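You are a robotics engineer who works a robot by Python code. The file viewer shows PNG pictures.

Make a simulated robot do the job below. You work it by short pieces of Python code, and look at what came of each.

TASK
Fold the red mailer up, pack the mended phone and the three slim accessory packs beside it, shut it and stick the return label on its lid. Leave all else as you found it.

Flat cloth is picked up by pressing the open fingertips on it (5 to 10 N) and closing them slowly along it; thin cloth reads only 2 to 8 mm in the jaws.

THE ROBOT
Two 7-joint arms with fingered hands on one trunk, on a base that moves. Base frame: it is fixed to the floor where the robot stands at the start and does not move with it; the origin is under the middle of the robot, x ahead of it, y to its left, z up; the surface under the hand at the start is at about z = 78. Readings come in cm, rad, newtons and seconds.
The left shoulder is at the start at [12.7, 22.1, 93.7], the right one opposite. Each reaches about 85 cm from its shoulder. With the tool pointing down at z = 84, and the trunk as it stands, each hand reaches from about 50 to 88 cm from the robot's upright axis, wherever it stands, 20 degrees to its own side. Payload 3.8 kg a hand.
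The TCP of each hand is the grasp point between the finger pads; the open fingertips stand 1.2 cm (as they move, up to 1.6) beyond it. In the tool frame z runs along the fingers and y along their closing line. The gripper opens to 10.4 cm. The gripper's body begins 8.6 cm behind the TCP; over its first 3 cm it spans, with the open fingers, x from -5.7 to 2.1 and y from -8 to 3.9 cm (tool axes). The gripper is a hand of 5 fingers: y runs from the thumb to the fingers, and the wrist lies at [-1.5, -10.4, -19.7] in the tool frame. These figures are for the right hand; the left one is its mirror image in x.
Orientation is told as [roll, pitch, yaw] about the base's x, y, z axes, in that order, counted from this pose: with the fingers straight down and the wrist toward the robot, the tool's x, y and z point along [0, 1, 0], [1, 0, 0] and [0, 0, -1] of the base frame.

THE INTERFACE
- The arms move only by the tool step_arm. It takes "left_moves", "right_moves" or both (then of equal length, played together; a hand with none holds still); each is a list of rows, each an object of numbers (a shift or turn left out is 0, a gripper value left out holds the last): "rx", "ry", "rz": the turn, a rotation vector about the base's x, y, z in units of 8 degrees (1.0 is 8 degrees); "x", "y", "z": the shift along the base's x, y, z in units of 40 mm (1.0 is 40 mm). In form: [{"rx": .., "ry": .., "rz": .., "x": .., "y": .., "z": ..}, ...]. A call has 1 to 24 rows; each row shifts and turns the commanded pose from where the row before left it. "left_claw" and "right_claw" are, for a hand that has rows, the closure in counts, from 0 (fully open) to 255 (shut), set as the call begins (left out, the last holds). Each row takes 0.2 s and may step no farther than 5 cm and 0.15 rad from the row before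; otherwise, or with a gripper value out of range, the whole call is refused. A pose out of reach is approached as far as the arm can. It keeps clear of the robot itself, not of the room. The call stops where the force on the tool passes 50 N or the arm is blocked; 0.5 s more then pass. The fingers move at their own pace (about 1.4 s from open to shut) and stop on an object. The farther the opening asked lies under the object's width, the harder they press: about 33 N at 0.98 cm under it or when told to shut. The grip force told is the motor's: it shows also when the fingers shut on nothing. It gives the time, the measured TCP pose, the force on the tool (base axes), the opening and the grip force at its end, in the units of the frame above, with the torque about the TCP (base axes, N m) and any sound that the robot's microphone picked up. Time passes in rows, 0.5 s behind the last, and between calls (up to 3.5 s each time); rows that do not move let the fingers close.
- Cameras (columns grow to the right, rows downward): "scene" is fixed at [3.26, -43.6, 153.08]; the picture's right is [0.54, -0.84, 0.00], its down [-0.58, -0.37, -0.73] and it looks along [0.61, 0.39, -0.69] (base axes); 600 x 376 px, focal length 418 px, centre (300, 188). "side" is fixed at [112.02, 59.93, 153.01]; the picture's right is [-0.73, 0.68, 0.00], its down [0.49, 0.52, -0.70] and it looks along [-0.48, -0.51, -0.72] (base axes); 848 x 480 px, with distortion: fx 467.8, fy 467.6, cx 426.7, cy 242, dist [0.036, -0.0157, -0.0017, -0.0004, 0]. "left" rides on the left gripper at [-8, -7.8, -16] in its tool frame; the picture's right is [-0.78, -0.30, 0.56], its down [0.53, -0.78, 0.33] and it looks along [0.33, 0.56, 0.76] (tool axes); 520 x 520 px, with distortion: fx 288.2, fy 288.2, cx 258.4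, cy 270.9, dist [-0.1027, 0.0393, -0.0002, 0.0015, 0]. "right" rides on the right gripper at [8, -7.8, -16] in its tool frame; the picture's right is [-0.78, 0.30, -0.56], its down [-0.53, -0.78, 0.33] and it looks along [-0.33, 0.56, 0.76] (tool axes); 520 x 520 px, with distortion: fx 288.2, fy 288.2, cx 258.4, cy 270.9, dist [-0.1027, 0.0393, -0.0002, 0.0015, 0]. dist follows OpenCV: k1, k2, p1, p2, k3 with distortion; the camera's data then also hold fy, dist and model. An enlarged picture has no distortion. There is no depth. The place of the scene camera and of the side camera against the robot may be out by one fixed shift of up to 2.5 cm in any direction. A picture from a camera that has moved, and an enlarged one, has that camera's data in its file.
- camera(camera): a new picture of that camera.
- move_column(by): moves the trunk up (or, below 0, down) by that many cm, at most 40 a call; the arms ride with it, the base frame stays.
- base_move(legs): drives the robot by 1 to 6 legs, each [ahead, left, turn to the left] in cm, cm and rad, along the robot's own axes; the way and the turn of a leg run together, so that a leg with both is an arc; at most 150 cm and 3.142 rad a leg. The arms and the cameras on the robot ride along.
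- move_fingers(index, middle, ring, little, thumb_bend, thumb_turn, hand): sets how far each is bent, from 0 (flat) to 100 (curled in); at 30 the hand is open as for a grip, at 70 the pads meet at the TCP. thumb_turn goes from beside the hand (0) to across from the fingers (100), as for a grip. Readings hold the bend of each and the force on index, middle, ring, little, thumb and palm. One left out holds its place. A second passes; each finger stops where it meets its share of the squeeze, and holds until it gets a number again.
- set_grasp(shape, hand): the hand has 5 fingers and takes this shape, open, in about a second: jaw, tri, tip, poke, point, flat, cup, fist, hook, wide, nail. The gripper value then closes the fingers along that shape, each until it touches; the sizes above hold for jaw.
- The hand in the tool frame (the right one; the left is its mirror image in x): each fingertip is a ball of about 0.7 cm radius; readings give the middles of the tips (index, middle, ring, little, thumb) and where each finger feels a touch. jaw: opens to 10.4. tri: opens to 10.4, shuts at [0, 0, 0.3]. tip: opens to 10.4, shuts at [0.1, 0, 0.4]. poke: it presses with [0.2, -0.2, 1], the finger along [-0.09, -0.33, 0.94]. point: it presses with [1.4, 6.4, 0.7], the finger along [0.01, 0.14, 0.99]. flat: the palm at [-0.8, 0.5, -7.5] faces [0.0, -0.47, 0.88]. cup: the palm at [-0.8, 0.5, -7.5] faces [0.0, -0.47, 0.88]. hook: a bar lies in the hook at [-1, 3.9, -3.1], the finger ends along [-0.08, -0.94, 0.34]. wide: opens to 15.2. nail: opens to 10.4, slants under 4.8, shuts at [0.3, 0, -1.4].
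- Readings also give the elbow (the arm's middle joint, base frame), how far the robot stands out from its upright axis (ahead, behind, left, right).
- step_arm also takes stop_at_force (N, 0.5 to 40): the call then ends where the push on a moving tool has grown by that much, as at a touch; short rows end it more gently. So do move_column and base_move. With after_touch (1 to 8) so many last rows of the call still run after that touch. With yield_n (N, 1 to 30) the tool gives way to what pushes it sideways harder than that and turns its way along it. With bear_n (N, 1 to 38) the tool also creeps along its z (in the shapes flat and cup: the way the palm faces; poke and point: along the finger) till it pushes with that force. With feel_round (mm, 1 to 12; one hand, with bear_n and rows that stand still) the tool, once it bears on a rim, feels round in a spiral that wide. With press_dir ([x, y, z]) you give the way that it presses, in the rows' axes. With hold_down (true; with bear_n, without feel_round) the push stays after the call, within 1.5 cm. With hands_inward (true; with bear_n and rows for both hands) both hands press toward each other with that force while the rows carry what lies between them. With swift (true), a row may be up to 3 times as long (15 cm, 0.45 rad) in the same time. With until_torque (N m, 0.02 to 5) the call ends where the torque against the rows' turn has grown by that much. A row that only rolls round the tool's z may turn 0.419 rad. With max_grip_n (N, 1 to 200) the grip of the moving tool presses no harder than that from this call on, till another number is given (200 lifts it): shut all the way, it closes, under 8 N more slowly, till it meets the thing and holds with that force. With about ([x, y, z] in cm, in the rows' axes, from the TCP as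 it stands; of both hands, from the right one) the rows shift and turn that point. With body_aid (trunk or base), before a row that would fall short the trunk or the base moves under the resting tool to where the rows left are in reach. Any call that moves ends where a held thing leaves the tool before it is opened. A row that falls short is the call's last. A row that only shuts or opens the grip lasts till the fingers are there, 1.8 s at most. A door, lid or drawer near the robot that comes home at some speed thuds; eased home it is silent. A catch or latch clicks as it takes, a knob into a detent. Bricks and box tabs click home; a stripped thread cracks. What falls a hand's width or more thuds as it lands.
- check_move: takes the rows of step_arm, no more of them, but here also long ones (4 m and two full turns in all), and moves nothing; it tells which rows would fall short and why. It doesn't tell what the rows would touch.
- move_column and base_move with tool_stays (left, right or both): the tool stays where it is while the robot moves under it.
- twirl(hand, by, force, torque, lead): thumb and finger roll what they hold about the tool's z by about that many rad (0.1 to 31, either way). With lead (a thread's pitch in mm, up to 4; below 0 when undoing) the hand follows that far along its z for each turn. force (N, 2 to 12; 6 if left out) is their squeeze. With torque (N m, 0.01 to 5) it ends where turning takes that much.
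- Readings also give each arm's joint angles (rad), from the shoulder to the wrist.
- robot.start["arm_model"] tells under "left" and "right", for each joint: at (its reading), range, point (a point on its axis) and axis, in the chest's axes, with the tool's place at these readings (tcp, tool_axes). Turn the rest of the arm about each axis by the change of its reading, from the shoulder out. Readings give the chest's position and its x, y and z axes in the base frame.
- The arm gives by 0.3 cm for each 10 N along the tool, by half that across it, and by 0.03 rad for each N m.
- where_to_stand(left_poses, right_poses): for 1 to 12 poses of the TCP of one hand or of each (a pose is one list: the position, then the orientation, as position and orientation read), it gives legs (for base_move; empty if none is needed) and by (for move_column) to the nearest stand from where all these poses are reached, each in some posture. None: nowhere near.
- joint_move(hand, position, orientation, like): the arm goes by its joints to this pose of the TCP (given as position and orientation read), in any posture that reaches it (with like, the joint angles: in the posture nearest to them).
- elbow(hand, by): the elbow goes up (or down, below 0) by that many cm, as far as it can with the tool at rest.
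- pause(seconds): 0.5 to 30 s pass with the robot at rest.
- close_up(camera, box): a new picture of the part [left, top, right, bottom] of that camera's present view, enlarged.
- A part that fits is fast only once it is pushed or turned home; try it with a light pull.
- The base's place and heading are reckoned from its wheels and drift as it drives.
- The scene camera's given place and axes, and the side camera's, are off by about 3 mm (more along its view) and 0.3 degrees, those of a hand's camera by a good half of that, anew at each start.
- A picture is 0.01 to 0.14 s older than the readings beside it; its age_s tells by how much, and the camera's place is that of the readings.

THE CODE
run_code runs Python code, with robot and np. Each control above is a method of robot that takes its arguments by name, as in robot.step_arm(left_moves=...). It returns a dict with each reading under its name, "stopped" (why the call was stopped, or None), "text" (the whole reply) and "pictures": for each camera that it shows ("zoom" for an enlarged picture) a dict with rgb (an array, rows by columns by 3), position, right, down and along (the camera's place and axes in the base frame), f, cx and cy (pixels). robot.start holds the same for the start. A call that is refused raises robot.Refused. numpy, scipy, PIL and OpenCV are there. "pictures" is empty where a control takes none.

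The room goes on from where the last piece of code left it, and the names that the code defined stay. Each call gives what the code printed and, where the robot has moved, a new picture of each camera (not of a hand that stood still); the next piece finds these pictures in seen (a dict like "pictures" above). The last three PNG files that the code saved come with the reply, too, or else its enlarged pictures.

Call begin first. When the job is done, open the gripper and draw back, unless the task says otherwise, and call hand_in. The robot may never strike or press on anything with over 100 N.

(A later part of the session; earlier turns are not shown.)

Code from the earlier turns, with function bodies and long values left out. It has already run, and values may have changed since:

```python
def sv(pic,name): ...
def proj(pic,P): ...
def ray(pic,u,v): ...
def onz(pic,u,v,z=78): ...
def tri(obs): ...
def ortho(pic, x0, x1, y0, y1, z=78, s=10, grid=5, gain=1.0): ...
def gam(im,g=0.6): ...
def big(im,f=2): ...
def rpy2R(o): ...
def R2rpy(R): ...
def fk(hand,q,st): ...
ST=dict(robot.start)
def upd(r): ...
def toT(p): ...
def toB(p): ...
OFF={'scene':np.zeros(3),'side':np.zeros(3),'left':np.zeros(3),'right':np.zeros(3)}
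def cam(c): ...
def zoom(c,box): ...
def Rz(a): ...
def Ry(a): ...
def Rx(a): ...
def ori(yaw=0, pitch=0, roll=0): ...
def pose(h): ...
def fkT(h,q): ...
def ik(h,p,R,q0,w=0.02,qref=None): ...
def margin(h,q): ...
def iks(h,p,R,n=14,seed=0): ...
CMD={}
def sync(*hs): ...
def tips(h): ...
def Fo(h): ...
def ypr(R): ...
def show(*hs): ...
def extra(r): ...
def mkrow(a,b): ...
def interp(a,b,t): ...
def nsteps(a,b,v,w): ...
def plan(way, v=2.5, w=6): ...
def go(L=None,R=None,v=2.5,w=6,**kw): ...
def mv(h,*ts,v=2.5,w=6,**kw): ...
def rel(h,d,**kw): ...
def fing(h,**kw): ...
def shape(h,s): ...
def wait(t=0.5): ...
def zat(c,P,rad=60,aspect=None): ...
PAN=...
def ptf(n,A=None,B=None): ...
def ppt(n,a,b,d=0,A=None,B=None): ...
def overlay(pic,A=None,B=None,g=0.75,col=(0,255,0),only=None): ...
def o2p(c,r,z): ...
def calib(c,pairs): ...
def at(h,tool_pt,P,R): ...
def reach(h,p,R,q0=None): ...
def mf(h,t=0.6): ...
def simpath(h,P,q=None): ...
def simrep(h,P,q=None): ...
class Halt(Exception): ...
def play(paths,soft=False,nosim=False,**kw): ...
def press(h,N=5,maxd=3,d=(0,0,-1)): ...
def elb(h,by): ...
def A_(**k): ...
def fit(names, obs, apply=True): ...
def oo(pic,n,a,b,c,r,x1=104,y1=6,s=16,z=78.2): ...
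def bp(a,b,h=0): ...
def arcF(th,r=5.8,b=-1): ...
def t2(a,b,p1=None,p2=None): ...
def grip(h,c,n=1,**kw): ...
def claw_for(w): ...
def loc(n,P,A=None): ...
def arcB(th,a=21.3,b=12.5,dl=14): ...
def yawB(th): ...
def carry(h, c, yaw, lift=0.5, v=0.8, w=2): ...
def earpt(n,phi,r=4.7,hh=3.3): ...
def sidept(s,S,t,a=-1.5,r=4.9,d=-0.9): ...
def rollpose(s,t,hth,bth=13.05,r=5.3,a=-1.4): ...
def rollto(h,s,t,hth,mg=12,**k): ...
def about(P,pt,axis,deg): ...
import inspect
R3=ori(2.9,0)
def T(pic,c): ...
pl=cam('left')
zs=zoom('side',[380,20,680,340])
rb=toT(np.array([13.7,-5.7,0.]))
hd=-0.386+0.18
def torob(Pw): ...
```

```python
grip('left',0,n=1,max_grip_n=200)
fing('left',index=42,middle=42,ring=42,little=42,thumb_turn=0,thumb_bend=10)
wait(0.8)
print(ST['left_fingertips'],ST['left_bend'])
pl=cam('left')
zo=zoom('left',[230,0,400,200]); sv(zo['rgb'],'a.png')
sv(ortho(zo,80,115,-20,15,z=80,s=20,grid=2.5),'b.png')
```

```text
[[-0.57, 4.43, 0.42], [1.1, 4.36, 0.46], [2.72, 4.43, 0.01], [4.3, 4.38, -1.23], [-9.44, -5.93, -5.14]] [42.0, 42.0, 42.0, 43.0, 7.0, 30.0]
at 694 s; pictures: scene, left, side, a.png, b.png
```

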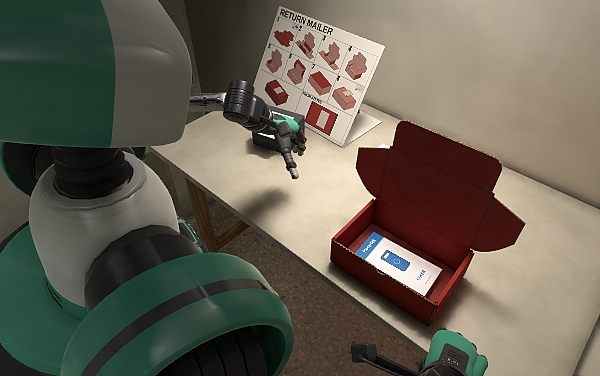

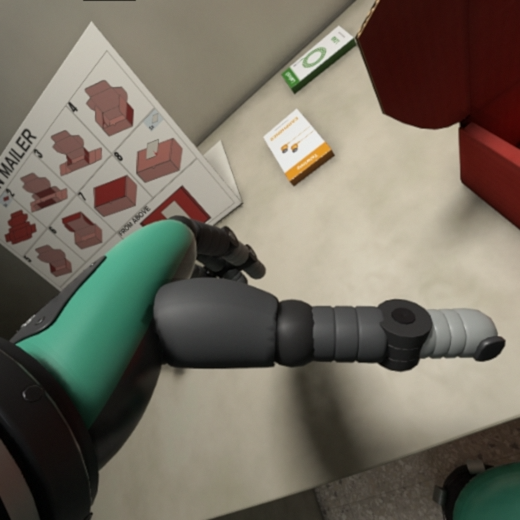

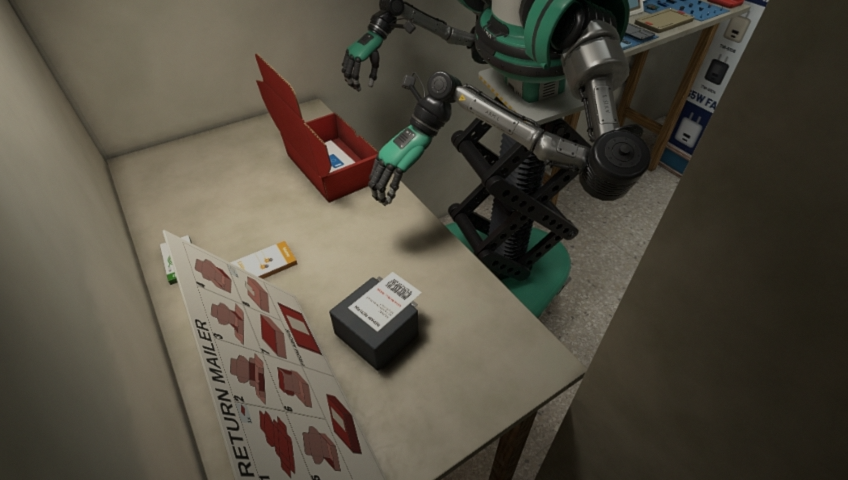

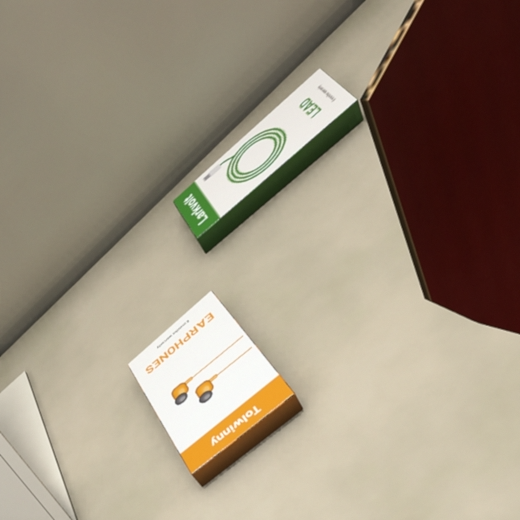

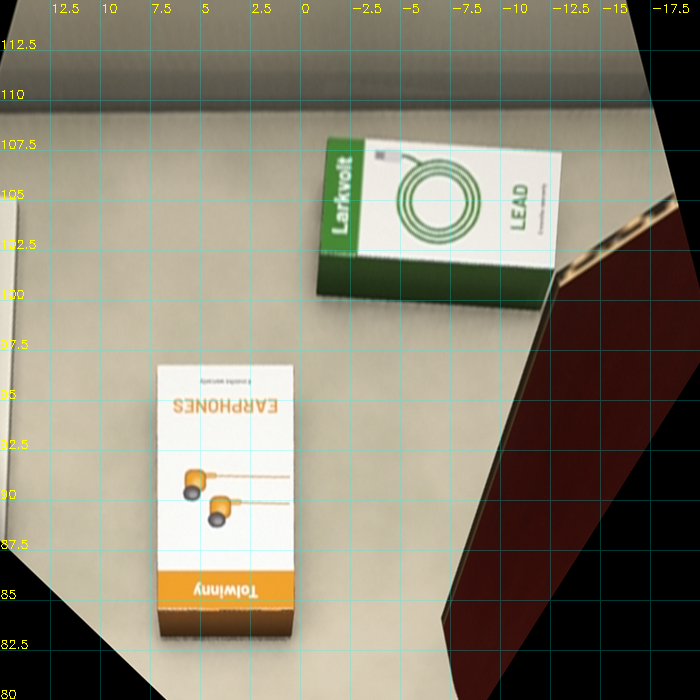

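```python
shape('left','flat'); wait(0.8)
print(ST['left_fingertips'],ST['left_bend'])
fing('left',index=40,middle=40,ring=40,little=40); wait(0.6)
print(ST['left_fingertips'],ST['left_bend'])
tpm=np.array(ST['left_fingertips'][1])
for (yaw,pt) in ((0,25),(-8,25),(-8,28),(-8,22)):
    Rr=ori(yaw,pt)
    pp=np.array([98.9,3.7,78.95])-Rr@tpm
    print(yaw,pt,np.round(pp,1),[np.round(pp+Rr@np.array(t_),1) for t_ in ST['left_fingertips']], 'body',np.round(pp+Rr@np.array([0,-8,-8.6]),1)); reach('left',pp,Rr)
```

```text
[[-1.15, 9.64, -2.46], [1.14, 10.54, -1.86], [3.29, 9.82, -2.39], [5.42, 7.28, -3.28], [-4.06, 5.56, -4.65]] [0.0, 0.0, 0.0, 3.0, 70.0, 0.0]
[[-0.6, 4.72, 0.38], [1.09, 4.67, 0.37], [2.7, 4.7, 0.01], [4.7, 4.63, -1.31], [-4.06, 5.56, -4.65]] [40.0, 40.0, 39.0, 42.0, 34.0, 19.0]
0 25 [94.6  2.4 77.3] [array([99.,  2., 79.]), array([98.9,  3.7, 79. ]), array([98.7,  5.3, 79.3]), array([98. ,  7.3, 80.4]), array([97.8, -1.4, 84. ])] body [83.7  2.  81.6]
left err 0.0 q [ 1.08  0.17 -0.97  0.53 -0.23 -0.5   1.33] marg 0.49 elb [ 48.19  15.54 101.98] wr [76.61  3.42 90.58]
-8 25 [94.4  3.  77.3] [array([98.8,  2. , 79. ]), array([98.9,  3.7, 79. ]), array([98.9,  5.3, 79.3]), array([98.5,  7.4, 80.4]), array([97.1, -1.2, 84. ])] body [83.6  4.2 81.6]
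left err 0.0 q [ 1.02  0.24 -0.87  0.61 -0.09 -0.38  1.04] marg 0.58 elb [ 47.69  17.89 101.  ] wr [76.78  6.52 90.58]
-8 28 [94.5  3.  77.1] [array([98.8,  2. , 79. ]), array([98.9,  3.7, 79. ]), array([98.9,  5.3, 79.2]), array([98.4,  7.4, 80.3]), array([96.8, -1.2, 83.9])] body [83.5  4.2 80.8]
left err 0.0 q [ 0.99  0.23 -0.83  0.61 -0.28 -0.34  1.19] marg 0.58 elb [ 47.24  17.79 100.35] wr [76.21  6.61 89.39]
-8 22 [94.4  3.  77.5] [array([98.8,  2. , 79. ]), array([98.9,  3.7, 79. ]), array([98.9,  5.3, 79.3]), array([98.6,  7.4, 80.4]), array([97.3, -1.2, 84. ])] body [83.7  4.1 82.4]
left err 0.0 q [ 1.06  0.24 -0.89  0.6   0.07 -0.42  0.91] marg 0.56 elb [ 48.14  17.74 101.72] wr [77.42  6.44 91.73]
at 698 s; pictures: scene, left, side
```

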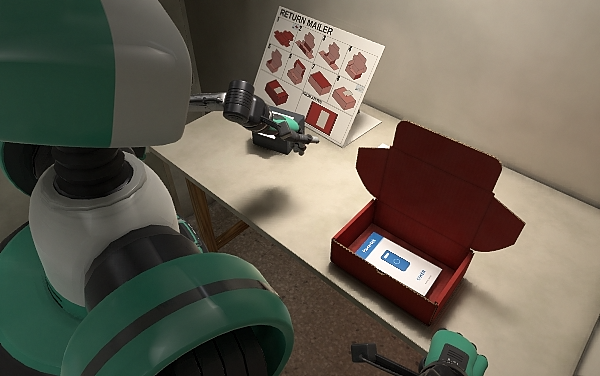

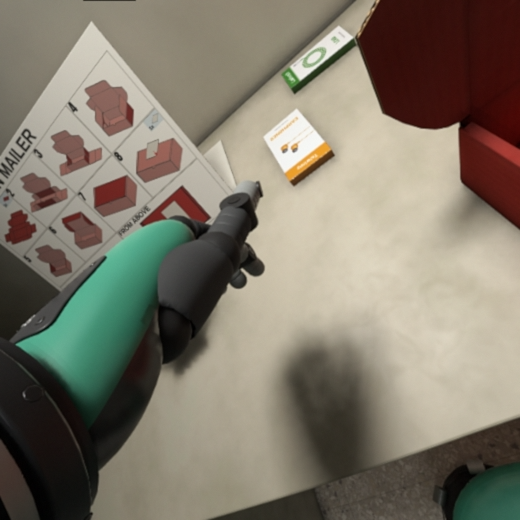

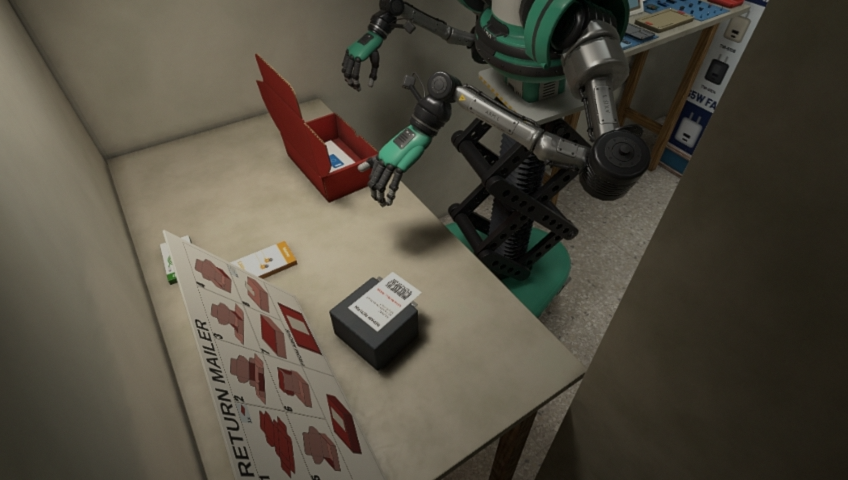

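```python
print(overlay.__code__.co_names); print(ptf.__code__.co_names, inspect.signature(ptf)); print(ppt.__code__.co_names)
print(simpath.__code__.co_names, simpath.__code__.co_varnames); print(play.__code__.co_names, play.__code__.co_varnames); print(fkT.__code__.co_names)
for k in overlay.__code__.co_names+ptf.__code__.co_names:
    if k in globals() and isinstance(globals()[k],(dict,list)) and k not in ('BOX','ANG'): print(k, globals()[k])
out=fkT('left',np.array(ST['left_joint angles'])); print(out)
P=plan([{'left':([62,12,91],ori(0,0))}]); print(simpath('left',P['left']))
```

```text
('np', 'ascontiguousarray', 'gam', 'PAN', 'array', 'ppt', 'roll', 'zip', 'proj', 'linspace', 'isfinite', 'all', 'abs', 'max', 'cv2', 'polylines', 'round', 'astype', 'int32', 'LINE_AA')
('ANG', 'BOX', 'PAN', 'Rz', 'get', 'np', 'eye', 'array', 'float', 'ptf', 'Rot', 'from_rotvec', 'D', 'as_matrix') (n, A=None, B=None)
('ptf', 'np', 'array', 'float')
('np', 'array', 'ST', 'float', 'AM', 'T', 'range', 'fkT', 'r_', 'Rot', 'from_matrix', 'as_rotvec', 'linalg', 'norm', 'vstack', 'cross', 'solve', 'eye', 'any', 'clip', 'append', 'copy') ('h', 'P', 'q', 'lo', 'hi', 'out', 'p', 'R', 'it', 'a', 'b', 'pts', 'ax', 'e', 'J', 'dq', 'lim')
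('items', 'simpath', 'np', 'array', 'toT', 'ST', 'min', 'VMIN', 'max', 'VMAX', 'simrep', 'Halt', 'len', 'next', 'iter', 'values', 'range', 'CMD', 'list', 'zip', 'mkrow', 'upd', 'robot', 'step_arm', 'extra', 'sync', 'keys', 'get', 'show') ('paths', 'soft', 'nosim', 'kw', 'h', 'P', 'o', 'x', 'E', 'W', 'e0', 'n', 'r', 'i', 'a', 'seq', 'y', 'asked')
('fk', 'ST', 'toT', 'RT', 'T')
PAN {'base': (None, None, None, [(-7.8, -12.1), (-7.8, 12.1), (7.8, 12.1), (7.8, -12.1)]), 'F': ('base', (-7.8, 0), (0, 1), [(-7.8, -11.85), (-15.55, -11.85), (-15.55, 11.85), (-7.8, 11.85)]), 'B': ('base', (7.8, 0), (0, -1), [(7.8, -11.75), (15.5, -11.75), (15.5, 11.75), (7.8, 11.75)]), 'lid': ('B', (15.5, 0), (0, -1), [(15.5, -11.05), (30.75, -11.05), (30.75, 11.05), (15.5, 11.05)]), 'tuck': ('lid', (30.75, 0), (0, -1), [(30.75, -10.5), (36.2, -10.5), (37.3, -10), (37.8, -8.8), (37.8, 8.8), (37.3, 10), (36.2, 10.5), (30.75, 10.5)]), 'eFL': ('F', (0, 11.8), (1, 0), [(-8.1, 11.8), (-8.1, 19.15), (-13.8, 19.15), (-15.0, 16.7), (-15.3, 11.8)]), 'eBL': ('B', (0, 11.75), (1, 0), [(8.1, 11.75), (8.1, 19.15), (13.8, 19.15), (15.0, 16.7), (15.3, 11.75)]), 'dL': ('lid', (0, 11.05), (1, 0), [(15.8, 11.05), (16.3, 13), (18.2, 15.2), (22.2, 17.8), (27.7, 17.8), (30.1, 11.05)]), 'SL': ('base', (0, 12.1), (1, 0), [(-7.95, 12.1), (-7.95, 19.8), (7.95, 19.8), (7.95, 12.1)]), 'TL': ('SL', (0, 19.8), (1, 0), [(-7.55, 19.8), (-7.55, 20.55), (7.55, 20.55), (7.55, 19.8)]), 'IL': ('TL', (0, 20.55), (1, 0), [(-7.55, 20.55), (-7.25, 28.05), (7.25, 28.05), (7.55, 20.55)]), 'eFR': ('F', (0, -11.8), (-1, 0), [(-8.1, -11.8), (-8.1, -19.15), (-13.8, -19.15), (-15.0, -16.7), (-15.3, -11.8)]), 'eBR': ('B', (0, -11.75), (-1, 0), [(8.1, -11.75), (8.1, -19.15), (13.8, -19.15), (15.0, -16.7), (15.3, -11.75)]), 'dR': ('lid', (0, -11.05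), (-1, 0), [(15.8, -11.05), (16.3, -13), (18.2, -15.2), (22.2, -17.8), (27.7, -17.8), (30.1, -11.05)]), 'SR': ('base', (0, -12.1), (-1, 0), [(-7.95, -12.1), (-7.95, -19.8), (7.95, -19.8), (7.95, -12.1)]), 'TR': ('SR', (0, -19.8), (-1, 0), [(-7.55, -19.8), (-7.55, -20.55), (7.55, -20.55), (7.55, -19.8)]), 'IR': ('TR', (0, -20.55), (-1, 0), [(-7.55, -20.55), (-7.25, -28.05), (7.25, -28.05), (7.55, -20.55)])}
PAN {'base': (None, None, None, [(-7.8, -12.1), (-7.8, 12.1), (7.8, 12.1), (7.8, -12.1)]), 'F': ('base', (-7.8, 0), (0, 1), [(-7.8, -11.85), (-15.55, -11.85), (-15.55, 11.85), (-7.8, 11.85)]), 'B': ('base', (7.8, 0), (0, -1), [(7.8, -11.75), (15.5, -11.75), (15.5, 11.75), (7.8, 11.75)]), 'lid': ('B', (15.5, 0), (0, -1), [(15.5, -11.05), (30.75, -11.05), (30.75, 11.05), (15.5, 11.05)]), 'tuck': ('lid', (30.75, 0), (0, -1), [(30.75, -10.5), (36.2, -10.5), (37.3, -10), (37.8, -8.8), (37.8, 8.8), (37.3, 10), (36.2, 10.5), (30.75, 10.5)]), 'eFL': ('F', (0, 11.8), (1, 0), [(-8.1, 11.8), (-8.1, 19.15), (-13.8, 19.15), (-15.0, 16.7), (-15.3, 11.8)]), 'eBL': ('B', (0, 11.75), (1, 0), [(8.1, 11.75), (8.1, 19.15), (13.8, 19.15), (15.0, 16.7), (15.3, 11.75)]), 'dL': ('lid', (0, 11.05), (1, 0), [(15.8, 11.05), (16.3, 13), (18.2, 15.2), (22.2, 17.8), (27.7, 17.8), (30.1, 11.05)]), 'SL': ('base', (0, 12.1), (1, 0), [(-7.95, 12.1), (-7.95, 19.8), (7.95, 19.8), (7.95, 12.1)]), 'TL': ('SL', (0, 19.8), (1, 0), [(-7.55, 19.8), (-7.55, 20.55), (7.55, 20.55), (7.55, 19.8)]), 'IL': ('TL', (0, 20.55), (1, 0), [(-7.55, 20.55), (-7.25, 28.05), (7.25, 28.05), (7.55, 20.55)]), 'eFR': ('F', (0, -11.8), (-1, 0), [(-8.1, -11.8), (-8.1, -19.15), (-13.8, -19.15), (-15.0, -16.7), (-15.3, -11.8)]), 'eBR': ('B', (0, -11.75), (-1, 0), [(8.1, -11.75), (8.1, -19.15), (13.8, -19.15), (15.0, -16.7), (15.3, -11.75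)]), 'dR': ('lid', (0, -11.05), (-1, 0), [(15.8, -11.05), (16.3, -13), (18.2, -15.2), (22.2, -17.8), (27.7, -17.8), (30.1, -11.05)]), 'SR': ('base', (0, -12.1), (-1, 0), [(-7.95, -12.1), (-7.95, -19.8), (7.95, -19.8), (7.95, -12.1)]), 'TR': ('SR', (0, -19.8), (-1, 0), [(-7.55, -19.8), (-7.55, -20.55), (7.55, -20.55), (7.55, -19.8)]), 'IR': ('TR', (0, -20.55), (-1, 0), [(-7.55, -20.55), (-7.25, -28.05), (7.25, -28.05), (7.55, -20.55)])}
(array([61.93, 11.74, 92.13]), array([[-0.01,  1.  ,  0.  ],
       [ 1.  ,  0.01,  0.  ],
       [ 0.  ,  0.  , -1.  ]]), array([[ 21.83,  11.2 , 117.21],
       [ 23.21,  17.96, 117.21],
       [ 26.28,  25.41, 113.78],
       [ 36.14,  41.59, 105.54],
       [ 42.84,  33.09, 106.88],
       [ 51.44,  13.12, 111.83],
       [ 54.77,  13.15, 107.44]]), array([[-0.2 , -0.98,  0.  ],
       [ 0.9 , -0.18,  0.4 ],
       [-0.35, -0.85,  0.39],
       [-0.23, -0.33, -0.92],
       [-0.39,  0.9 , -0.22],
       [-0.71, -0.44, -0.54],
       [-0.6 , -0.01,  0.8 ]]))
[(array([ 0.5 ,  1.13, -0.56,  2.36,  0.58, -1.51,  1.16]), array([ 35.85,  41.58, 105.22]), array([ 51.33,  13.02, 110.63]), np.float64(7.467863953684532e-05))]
at 698 s; pictures: none, as the robot has not moved
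```

```python
from scipy.spatial import cKDTree
import cv2
PANPTS={}
for n_,(par,o_,ax_,poly) in PAN.items():
    pg=np.array(poly,np.float32); lo_=pg.min(0); hi_=pg.max(0)
    pts_=[(a_,b_) for a_ in np.arange(lo_[0],hi_[0]+.01,0.5) for b_ in np.arange(lo_[1],hi_[1]+.01,0.5) if cv2.pointPolygonTest(pg.reshape(-1,1,2),(float(a_),float(b_)),False)>=0]
    for i_ in range(len(pg)):
        e0,e1=pg[i_],pg[(i_+1)%len(pg)]
        for t_ in np.linspace(0,1,int(np.linalg.norm(e1-e0)/0.4)+2): pts_.append(tuple(e0+(e1-e0)*t_))
    PANPTS[n_]=np.array(pts_)
def cloud(n,A=None,B=None):
    o=ppt(n,0,0,0,A,B); ea=ppt(n,1,0,0,A,B)-o; eb=ppt(n,0,1,0,A,B)-o
    q=PANPTS[n]; return o+q[:,:1]*ea+q[:,1:2]*eb
CARD=np.array([[89.5+14.5*s,vv,78+26.6*s] for s in np.linspace(0,1,40) for vv in np.arange(15.3,58,0.7)])
_d=np.array([(72.6,36.7),(75.5,25.2),(86,28),(82.7,39.2)])
DISP=np.array([list((_d[0]*(1-s)+_d[1]*s)*(1-t)+(_d[3]*(1-s)+_d[2]*s)*t)+[z_] for s in np.linspace(0,1,16) for t in np.linspace(0,1,16) for z_ in (79,81,83,85.2)])
def hspheres(h,tp=None):
    s=1 if h=='left' else -1
    S={'cam':((-8*s,-7.8,-16),2.8),'camarm':((-4*s,-9.5,-18),1.5),'wrist':((1.5*s,-10.4,-19.7),4.5),'w2':((1.5*s,-7.3,-15),4.2),'heel':((1.5*s,-4.2,-10.6),3.9),
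       'palm1':((0*s,-0.3,-8.6),2.4),'palm2':((3.2*s,-0.3,-8.6),2.4),'kn1':((-0.8*s,2.8,-7.2),1.4),'kn2':((1.8*s,3,-7.2),1.4),'kn3':((4.4*s,2.4,-7.5),1.4)}
    tp=ST[h+'_fingertips'] if tp is None else tp
    for nm,t in zip(('idx','mid','ring','lit','thumb'),tp): S[nm]=(tuple(t),0.8)
    return S
def clear(h,path,A=None,B=None,skip=(),tp=None,top=6,step=1,others=True,sim=True):
    obs={n:cKDTree(cloud(n,A,B)) for n in ('F','B','lid','tuck','dL','dR','SL','SR','IL','IR')}
    if others: obs['card']=cKDTree(CARD); obs['disp']=cKDTree(DISP)
    S=hspheres(h,tp); res={}
    so=simpath(h,path) if sim else None
    for i in range(0,len(path),step):
        p,R=path[i]
        pts={k:(p+R@np.array(c),r) for k,(c,r) in S.items()}
        if sim:
            E,W=so[i][1],so[i][2]
            for j,t in enumerate((0,0.2,0.4,0.6,0.8)): pts['fore%d'%j]=(E+(W-E)*t,6 if j==0 else 3.3)
        for k,(c,r) in pts.items():
            ds={n:o.query(c)[0]-r for n,o in obs.items()}
            if c[0]+r>51.7: ds['table']=c[2]-r-78
            for n,d in ds.items():
                if (k,n) in skip or k in skip or n in skip: continue
                if (k,n) not in res or d<res[(k,n)][0]: res[(k,n)]=(d,i)
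    out=sorted(res.items(),key=lambda x:x[1][0])[:top]
    print('clear',h,[(k[0]+'-'+k[1],round(float(d),1),i) for k,(d,i) in out])
def rake(u,v,z,yaw,pt=22):
    Rr=ori(yaw,pt); return (np.array([u,v,z])-Rr@tpm,Rr)
W1=[{'left':rake(78,14,88,-10)},{'left':rake(92,9,83,-10)},{'left':rake(99.2,3.7,81.5,-8)},{'left':rake(99.2,3.7,79.0,-8)},
    {'left':rake(97.5,3.7,79.0,-8)},{'left':rake(91,7.5,79.0,-20)},{'left':rake(77,12,79,-20)}]
P=plan(W1,v=1.5); simrep('left',P['left']); clear('left',P['left'],skip=('idx','mid','ring','lit'))
```

```text
sim left err 0.0 elb v 17.0 42.1 z 98.8 end [ 33.  40. 100.] wr zmin 91.8 marg [1.41 0.62 1.67 0.17 2.3  0.55 1.86] q [ 0.25  1.   -0.63  1.86  0.02 -0.55  1.06]
clear left [('cam-dL', 2.3, 18), ('heel-table', 3.8, 28), ('kn3-card', 4.6, 34), ('palm2-table', 5.0, 28), ('palm1-table', 5.0, 28), ('thumb-table', 5.3, 28)]
at 698 s; pictures: none, as the robot has not moved
```

```python
sync('left')
P=plan(W1[:3],v=2); play(P); show('left'); print(tips('left'))
pl=cam('left'); sv(ortho(pl,80,115,-20,15,z=79.4,s=20,grid=2.5),'b.png')
sv(zoom('side',[120,120,440,320])['rgb'],'a.png')
```

```text
L p [94.79  3.04 80.  ] ypr [-8.3 21.7  0.2] F [-0.5  0.7 -0.3] w 4.76 ff [0.1, 0.0, 0.0, 0.0, 0.0, 0.1] elb [ 48.  18. 102.] q [ 1.05  0.26 -0.81  0.67  0.19 -0.46  0.69]
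[[99.06  2.05 81.41]
 [99.34  3.69 81.41]
 [99.39  5.31 81.73]
 [99.04  7.37 82.9 ]
 [97.76 -1.25 86.46]]
at 702 s; pictures: scene, left, side, b.png, a.png
```

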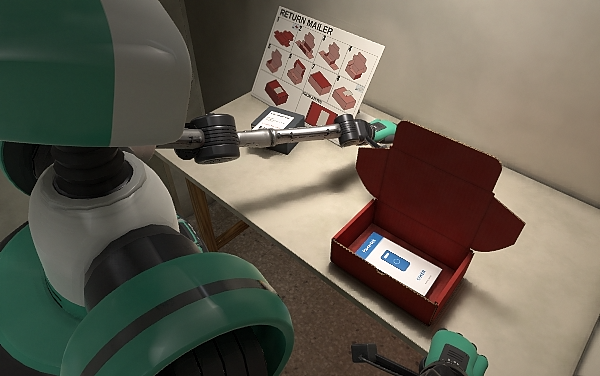

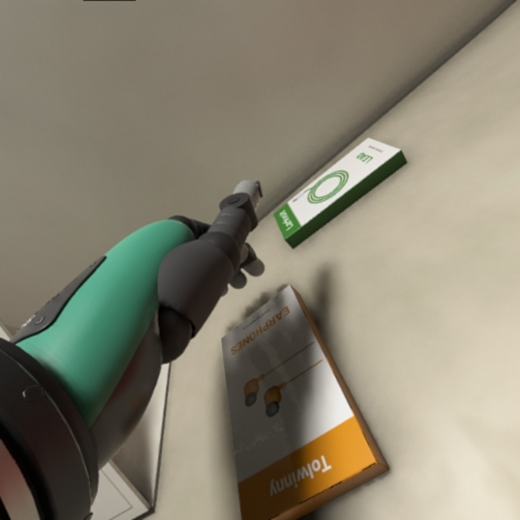

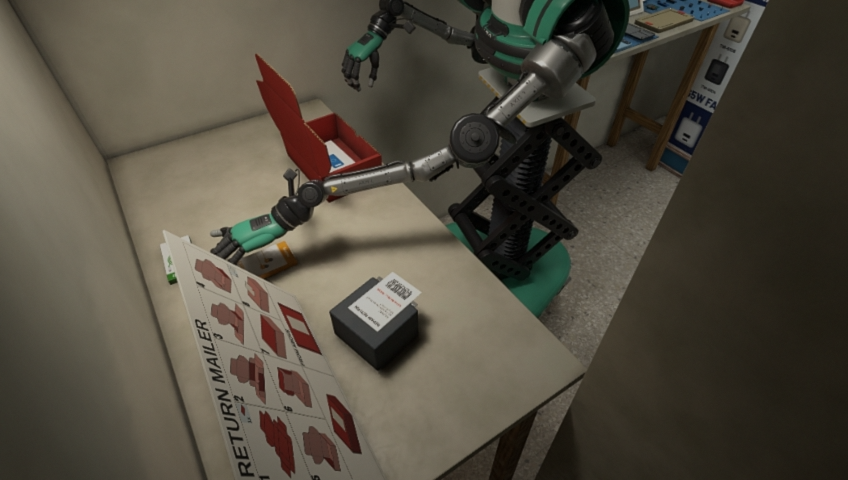

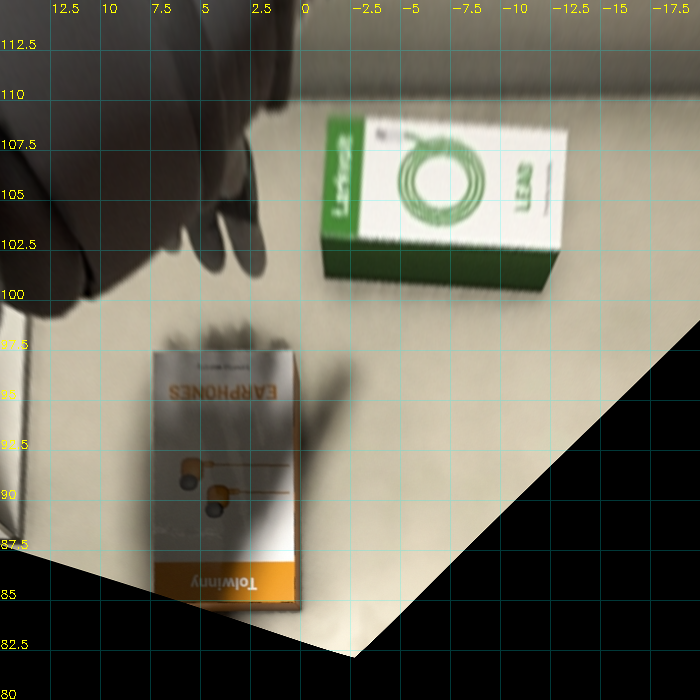

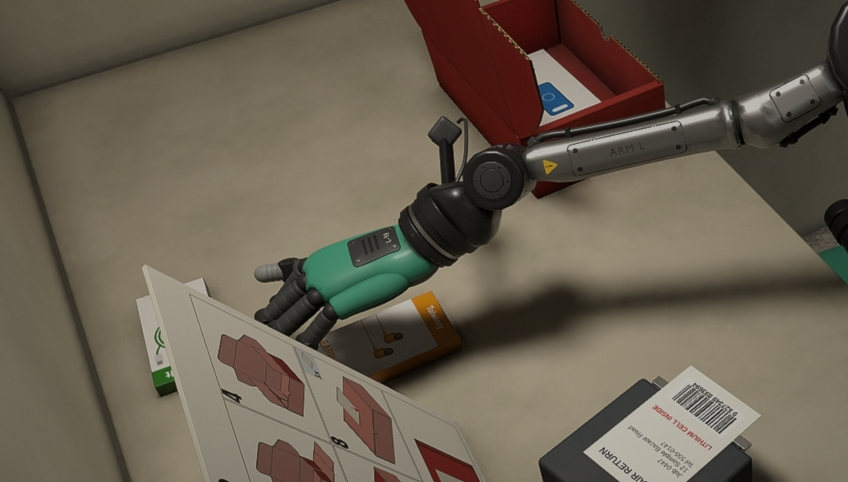

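```python
mv('left',rake(99.2,3.6,79.7,-8),v=1)
press('left',2,1.5); rel('left',[0,0,0.2]); print(tips('left'))
zt=tips('left')[1][2]; print(zt)
zt=CMD['left'][0][2]+(CMD['left'][1]@tpm)[2]
P=plan([{'left':rake(97.6,3.6,zt,-10)},{'left':rake(95.5,4.2,zt,-20)},{'left':rake(90,6.6,zt,-22)}],v=0.6,w=2)
clear('left',P['left'],skip=('idx','mid','ring','lit'))
play(P,soft=True,stop_at_force=8); show('left'); print(tips('left'))
pl=cam('left'); sv(ortho(pl,65,100,-10,25,z=79.4,s=20,grid=2.5),'b.png')
```

```text
press left 1.9 first touch [94.82  2.81 77.29] now [94.79  2.78 77.26]
[[99.05  1.87 78.72]
 [99.37  3.46 78.68]
 [99.37  5.13 79.04]
 [99.01  7.19 80.21]
 [97.75 -1.44 83.78]]
78.67762541352806
clear left [('cam-dL', 3.3, 13), ('heel-table', 3.8, 0), ('palm2-table', 4.9, 3), ('kn3-card', 4.9, 11), ('palm1-table', 4.9, 0), ('thumb-table', 5.2, 0)]
L p [85.28  7.01 77.35] ypr [-22.1  21.8  -0.2] F [-0.3  1.   0.2] w 4.76 ff [0.1, 0.1, 0.0, 0.1, 0.0, 0.1] elb [42. 31. 99.] q [ 0.76  0.67 -0.85  1.26  0.48 -0.42  0.51]
[[89.32  4.99 78.79]
 [89.8   6.54 78.59]
 [90.3   8.11 79.07]
 [90.46 10.21 80.22]
 [87.13  2.17 83.84]]
at 711 s; pictures: scene, left, side, b.png
```

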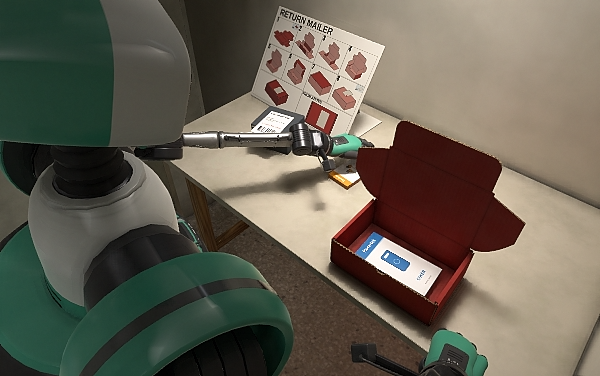

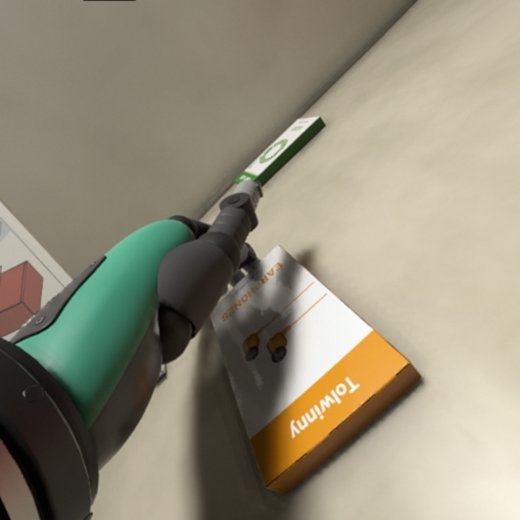

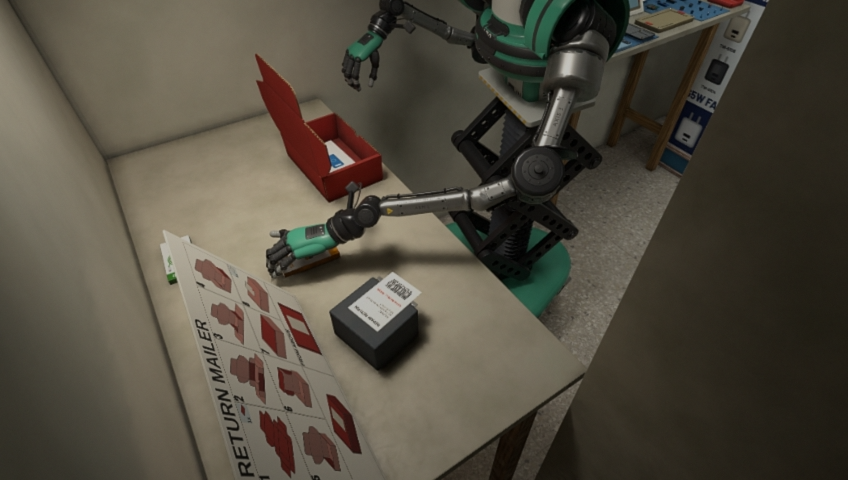

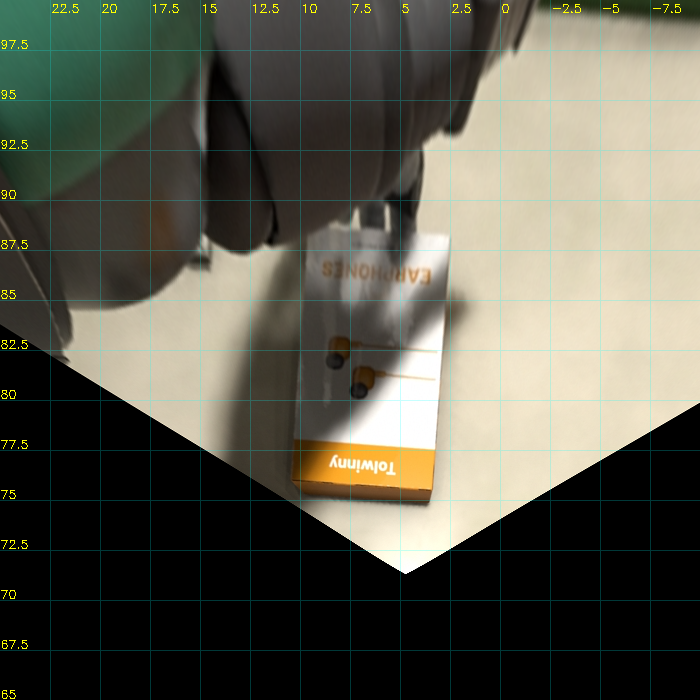

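```python
for yw in (-60,-75,-90,-105):
    P=plan([{'left':([68,8,86],ori(-20,10))},{'left':([68,8,86],ori(yw,0))},{'left':([68,8,79.2],ori(yw,0))}],v=2)
    print(yw,end=' '); simrep('left',P['left'])
print(robot.start['arm_model']['left'] if False else [j['range'] for j in robot.start['arm_model']['left']['joints']] if 'joints' in robot.start['arm_model']['left'] else robot.start['arm_model']['left'].keys())
```

```text
-60 sim left err 0.01 elb v 31.6 40.9 z 98.5 end [ 38.  39. 103.] wr zmin 92.9 marg [1.61 1.09 1.74 0.38 1.56 0.98 2.15] q [ 0.66  1.   -0.83  1.75  1.25 -0.84 -0.31]
-75 sim left err 0.01 elb v 31.6 41.1 z 98.5 end [ 40.  38. 103.] wr zmin 92.9 marg [1.61 1.09 1.73 0.38 1.35 0.95 2.15] q [ 0.71  0.95 -0.83  1.63  1.48 -0.95 -0.72]
-90 sim left err 0.01 elb v 31.6 41.3 z 98.5 end [ 41.  36. 103.] wr zmin 92.9 marg [1.61 1.09 1.72 0.38 1.22 0.8  1.95] q [ 0.78  0.89 -0.85  1.5   1.61 -1.11 -1.05]
-105 sim left err 0.01 elb v 31.6 41.4 z 98.5 end [ 43.  34. 103.] wr zmin 92.9 marg [1.61 1.09 1.69 0.38 1.15 0.63 1.68] q [ 0.86  0.81 -0.87  1.36  1.68 -1.29 -1.33]
dict_keys(['at', 'range', 'point', 'axis', 'slides', 'tcp', 'tool_axes'])
at 711 s; pictures: none, as the robot has not moved
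```

```python
P=plan([{'left':rake(87,7.6,zt+0.08,-10)},{'left':rake(75.5,11,zt+0.08,-8)}],v=0.7,w=2)
simrep('left',P['left']);clear('left',P['left'],skip=('idx','mid','ring','lit'))
play(P,soft=True,stop_at_force=8); show('left'); print(tips('left'))
rel('left',[1,0,0]); sync('left')
mv('left',([73,11,83],ori(-10,20)),([69,11,89],ori(-20,0)),v=2)
shape('left','jaw'); wait(0.8); show('left')
pl=cam('left'); sv(ortho(pl,55,90,-10,25,z=79.4,s=20,grid=2.5),'b.png')
```

```text
sim left err 0.01 elb v 29.1 35.5 z 94.4 end [30. 36. 95.] wr zmin 91.7 marg [1.27 0.96 1.82 0.59 2.56 1.19 1.96] q [ 0.11  0.74 -0.47  1.93 -0.19 -0.82  1.05]
clear left [('cam-dL', 2.0, 5), ('heel-table', 3.8, 0), ('palm2-table', 4.9, 0), ('palm1-table', 4.9, 0), ('thumb-table', 5.2, 0), ('kn1-table', 5.8, 0)]
L p [70.65 10.37 77.57] ypr [-8. 22.  0.] F [-0.4  1.2 -1.3] w 4.76 ff [0.0, 0.0, 0.0, 0.1, 0.0, 0.1] elb [30. 37. 96.] q [ 0.14  0.79 -0.51  1.94 -0.15 -0.8   1.05]
[[75.05  9.4  79.02]
 [75.14 11.01 78.82]
 [75.24 12.66 79.31]
 [74.86 14.73 80.47]
 [73.61  6.11 84.06]]
L p [69.03 10.99 89.02] ypr [-20.1   0.2  -0.1] F [-0.   0.7  1.3] w 10.34 ff [0.0, 0.0, 0.1, 0.0, 0.1, 0.0] elb [ 37.  40. 104.] q [ 0.56  1.02 -0.53  2.04  0.78 -1.21  0.57]
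at 722 s; pictures: scene, left, side, b.png
```

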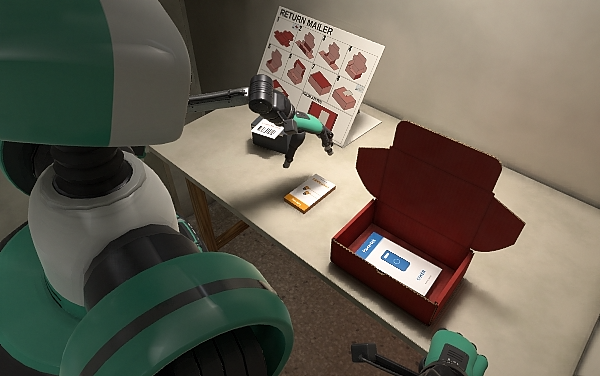

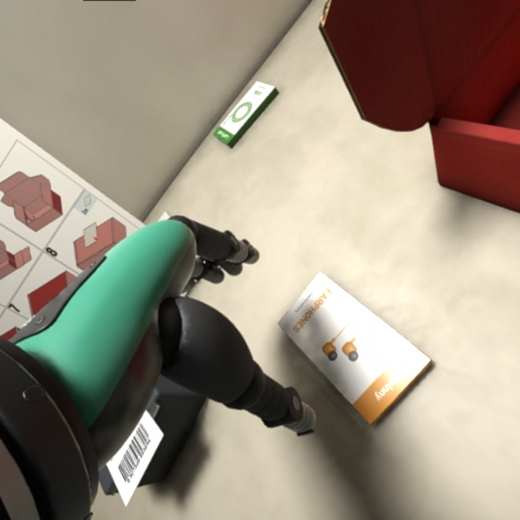

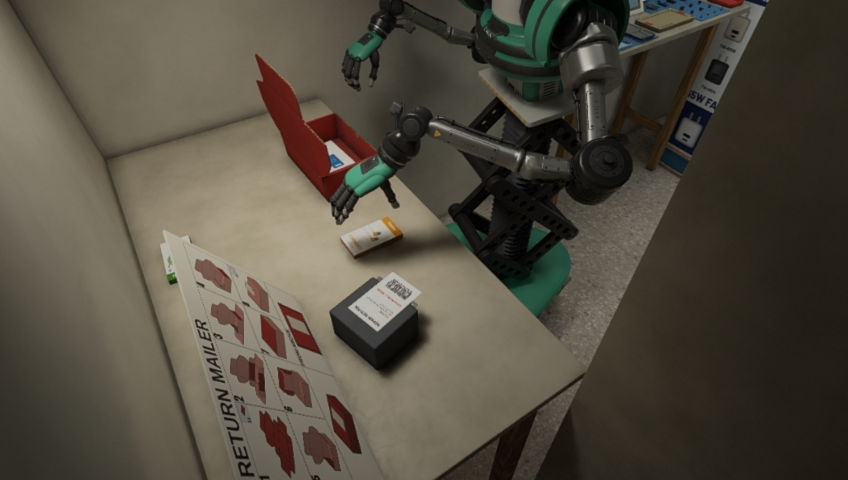

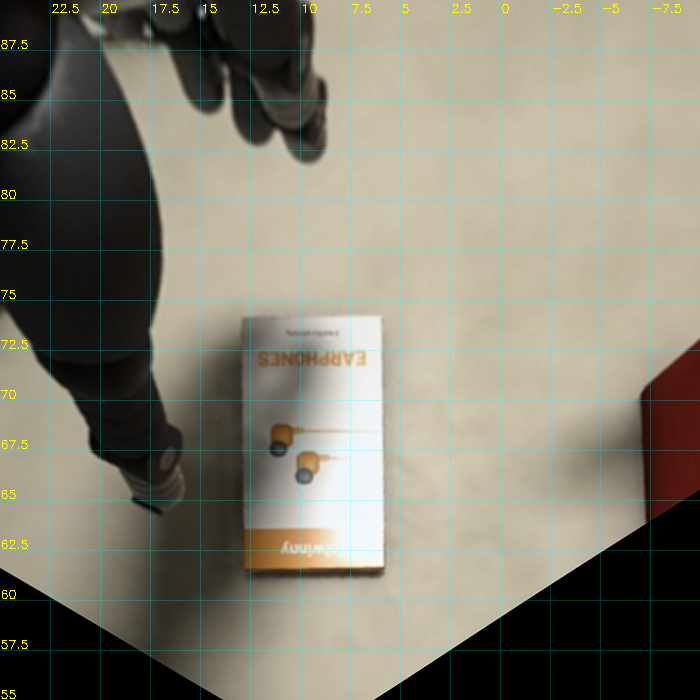

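```python
Ro=ori(-89.6,0)
sync('left')
grip('left',claw_for(8.8),max_grip_n=200)
P=plan([{'left':([67.7,9.4,85],Ro)},{'left':([67.7,9.4,79.9],Ro)}],v=1.5,w=6)
clear('left',P['left'],skip=('table',))
play(P); press('left',2,1.2); show('left')
grip('left',255,n=6,max_grip_n=10); show('left'); print(ST['left_touch'])
rel('left',[0,0,1.5],v=0.5); show('left')
zb=zoom('left',[150,200,450,500])
wait(2); show('left')
zc=zoom('left',[150,200,450,500])
sv(np.hstack([zb['rgb'],zc['rgb']]),'a.png')
```

```text
clear left [('kn2-dL', 7.1, 11), ('kn1-dL', 7.7, 9), ('kn3-dL', 8.0, 11), ('lit-dL', 8.2, 11), ('ring-dL', 8.6, 11), ('idx-dL', 8.7, 7)]
press left 1.5 first touch [67.85  9.53 79.18] now [67.68  9.73 79.21]
L p [67.68  9.73 79.21] ypr [-89.4  -0.3  -0.1] F [ 0.6 -0.3  2.4] w 8.71 ff [0.0, 1.9, 0.0, 0.0, 0.0, 0.0] elb [ 40.  35. 101.] q [ 0.66  0.83 -0.64  1.5   1.52 -1.24 -1.1 ]
L p [67.69  9.7  79.21] ypr [-89.4  -0.4  -0.1] F [-0.1 -0.5  0.9] w 6.46 ff [5.0, 4.5, 0.9, 0.0, 9.3, 0.0] elb [ 40.  35. 101.] q [ 0.66  0.83 -0.64  1.5   1.52 -1.24 -1.1 ]
[[-0.63, 3.68, 0.51], [0.99, 3.81, 0.51], [2.68, 3.54, -0.03], None, [0.02, -3.35, 0.28]]
L p [67.77  9.68 80.87] ypr [-89.4  -0.4  -0.1] F [ 0.1  0.3 -0.1] w 6.47 ff [5.0, 3.7, 0.8, 0.0, 9.6, 0.0] elb [ 40.  35. 101.] q [ 0.68  0.85 -0.64  1.52  1.52 -1.26 -1.07]
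L p [67.75  9.68 80.84] ypr [-89.4  -0.4  -0.1] F [-0.3  0.6 -0.1] w 6.47 ff [4.9, 3.7, 1.1, 0.1, 9.7, 0.0] elb [ 40.  35. 101.] q [ 0.68  0.84 -0.64  1.52  1.52 -1.26 -1.07]
at 733 s; pictures: scene, left, side, a.png
```

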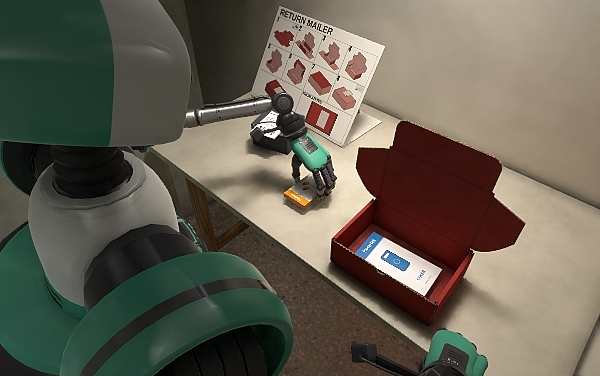

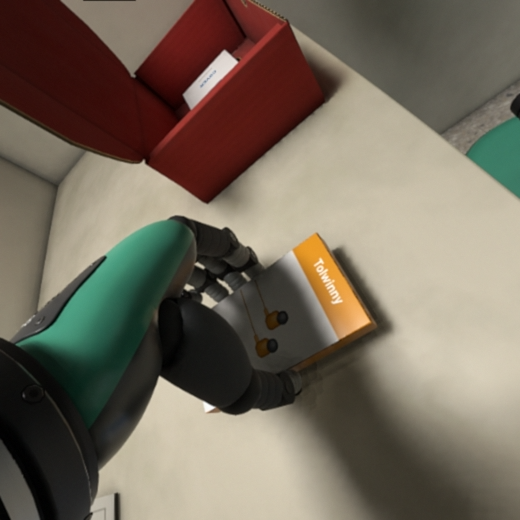

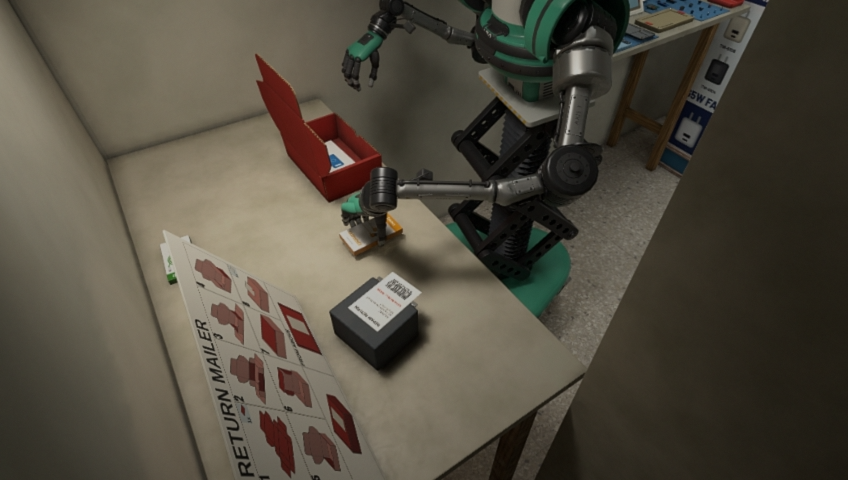

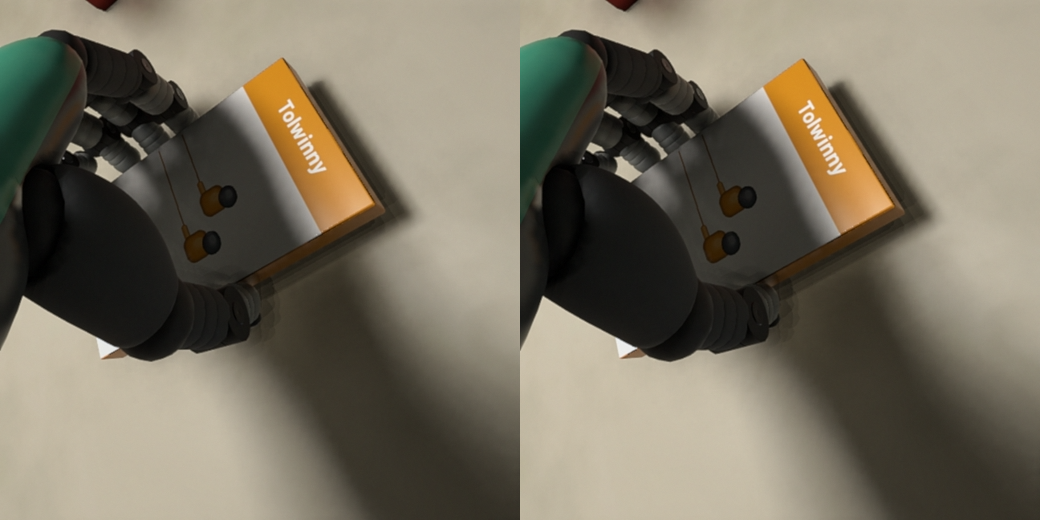

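```python
tg=bp(-1.3,-0.2,0)
P=plan([{'left':([64,9,82],ori(3,0))},{'left':([63.3,5,88.6],ori(3,0))},{'left':([tg[0],tg[1]+2,88.6],ori(3,0))}],v=1.2,w=4)
simrep('left',P['left']); clear('left',P['left'],skip=('table',))
play(P); show('left')
mv('left',([tg[0],tg[1],88],ori(3,0)),([tg[0],tg[1],82.7],ori(3,0)),v=0.7,soft=True,stop_at_force=4); show('left')
press('left',1.8,1.6); show('left')
```

```text
sim left err 0.03 elb v 11.5 39.8 z 94.6 end [43. 12. 96.] wr zmin 100.4 marg [1.45 0.41 1.61 0.3  1.36 0.16 1.82] q [ 0.82  0.   -0.95  1.64 -0.04 -1.83  1.18]
clear left [('mid-IL', 1.6, 43), ('mid-SL', 1.6, 42), ('idx-SL', 1.6, 41), ('thumb-SL', 1.7, 41), ('idx-IL', 1.7, 41), ('thumb-IL', 1.7, 42)]
L p [ 62.45 -18.32  88.59] ypr [2.9 0.1 0.1] F [ 0.6 -0.4 -0.4] w 6.43 ff [4.9, 3.3, 1.1, 0.0, 9.2, 0.1] elb [43. 12. 96.] q [ 0.82  0.02 -0.95  1.66 -0.01 -1.81  1.15]
L p [ 62.55 -20.06  82.58] ypr [2.9 0.1 0. ] F [-0.7 -0.   0. ] w 6.43 ff [5.0, 3.4, 1.1, 0.1, 9.2, 0.1] elb [42. 11. 95.] q [ 0.78 -0.01 -1.02  1.5  -0.06 -1.66  1.21]
press left 0.7 first touch [ 62.51 -20.23  81.64] now [ 62.5  -20.21  81.64]
L p [ 62.5  -20.21  81.64] ypr [2.9 0.1 0. ] F [ 0.1 -0.2  0.5] w 6.42 ff [5.2, 3.2, 1.3, 0.1, 9.2, 0.0] elb [41. 11. 95.] q [ 0.77 -0.01 -1.02  1.49 -0.07 -1.64  1.22]
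at 751 s; pictures: scene, left, side
```

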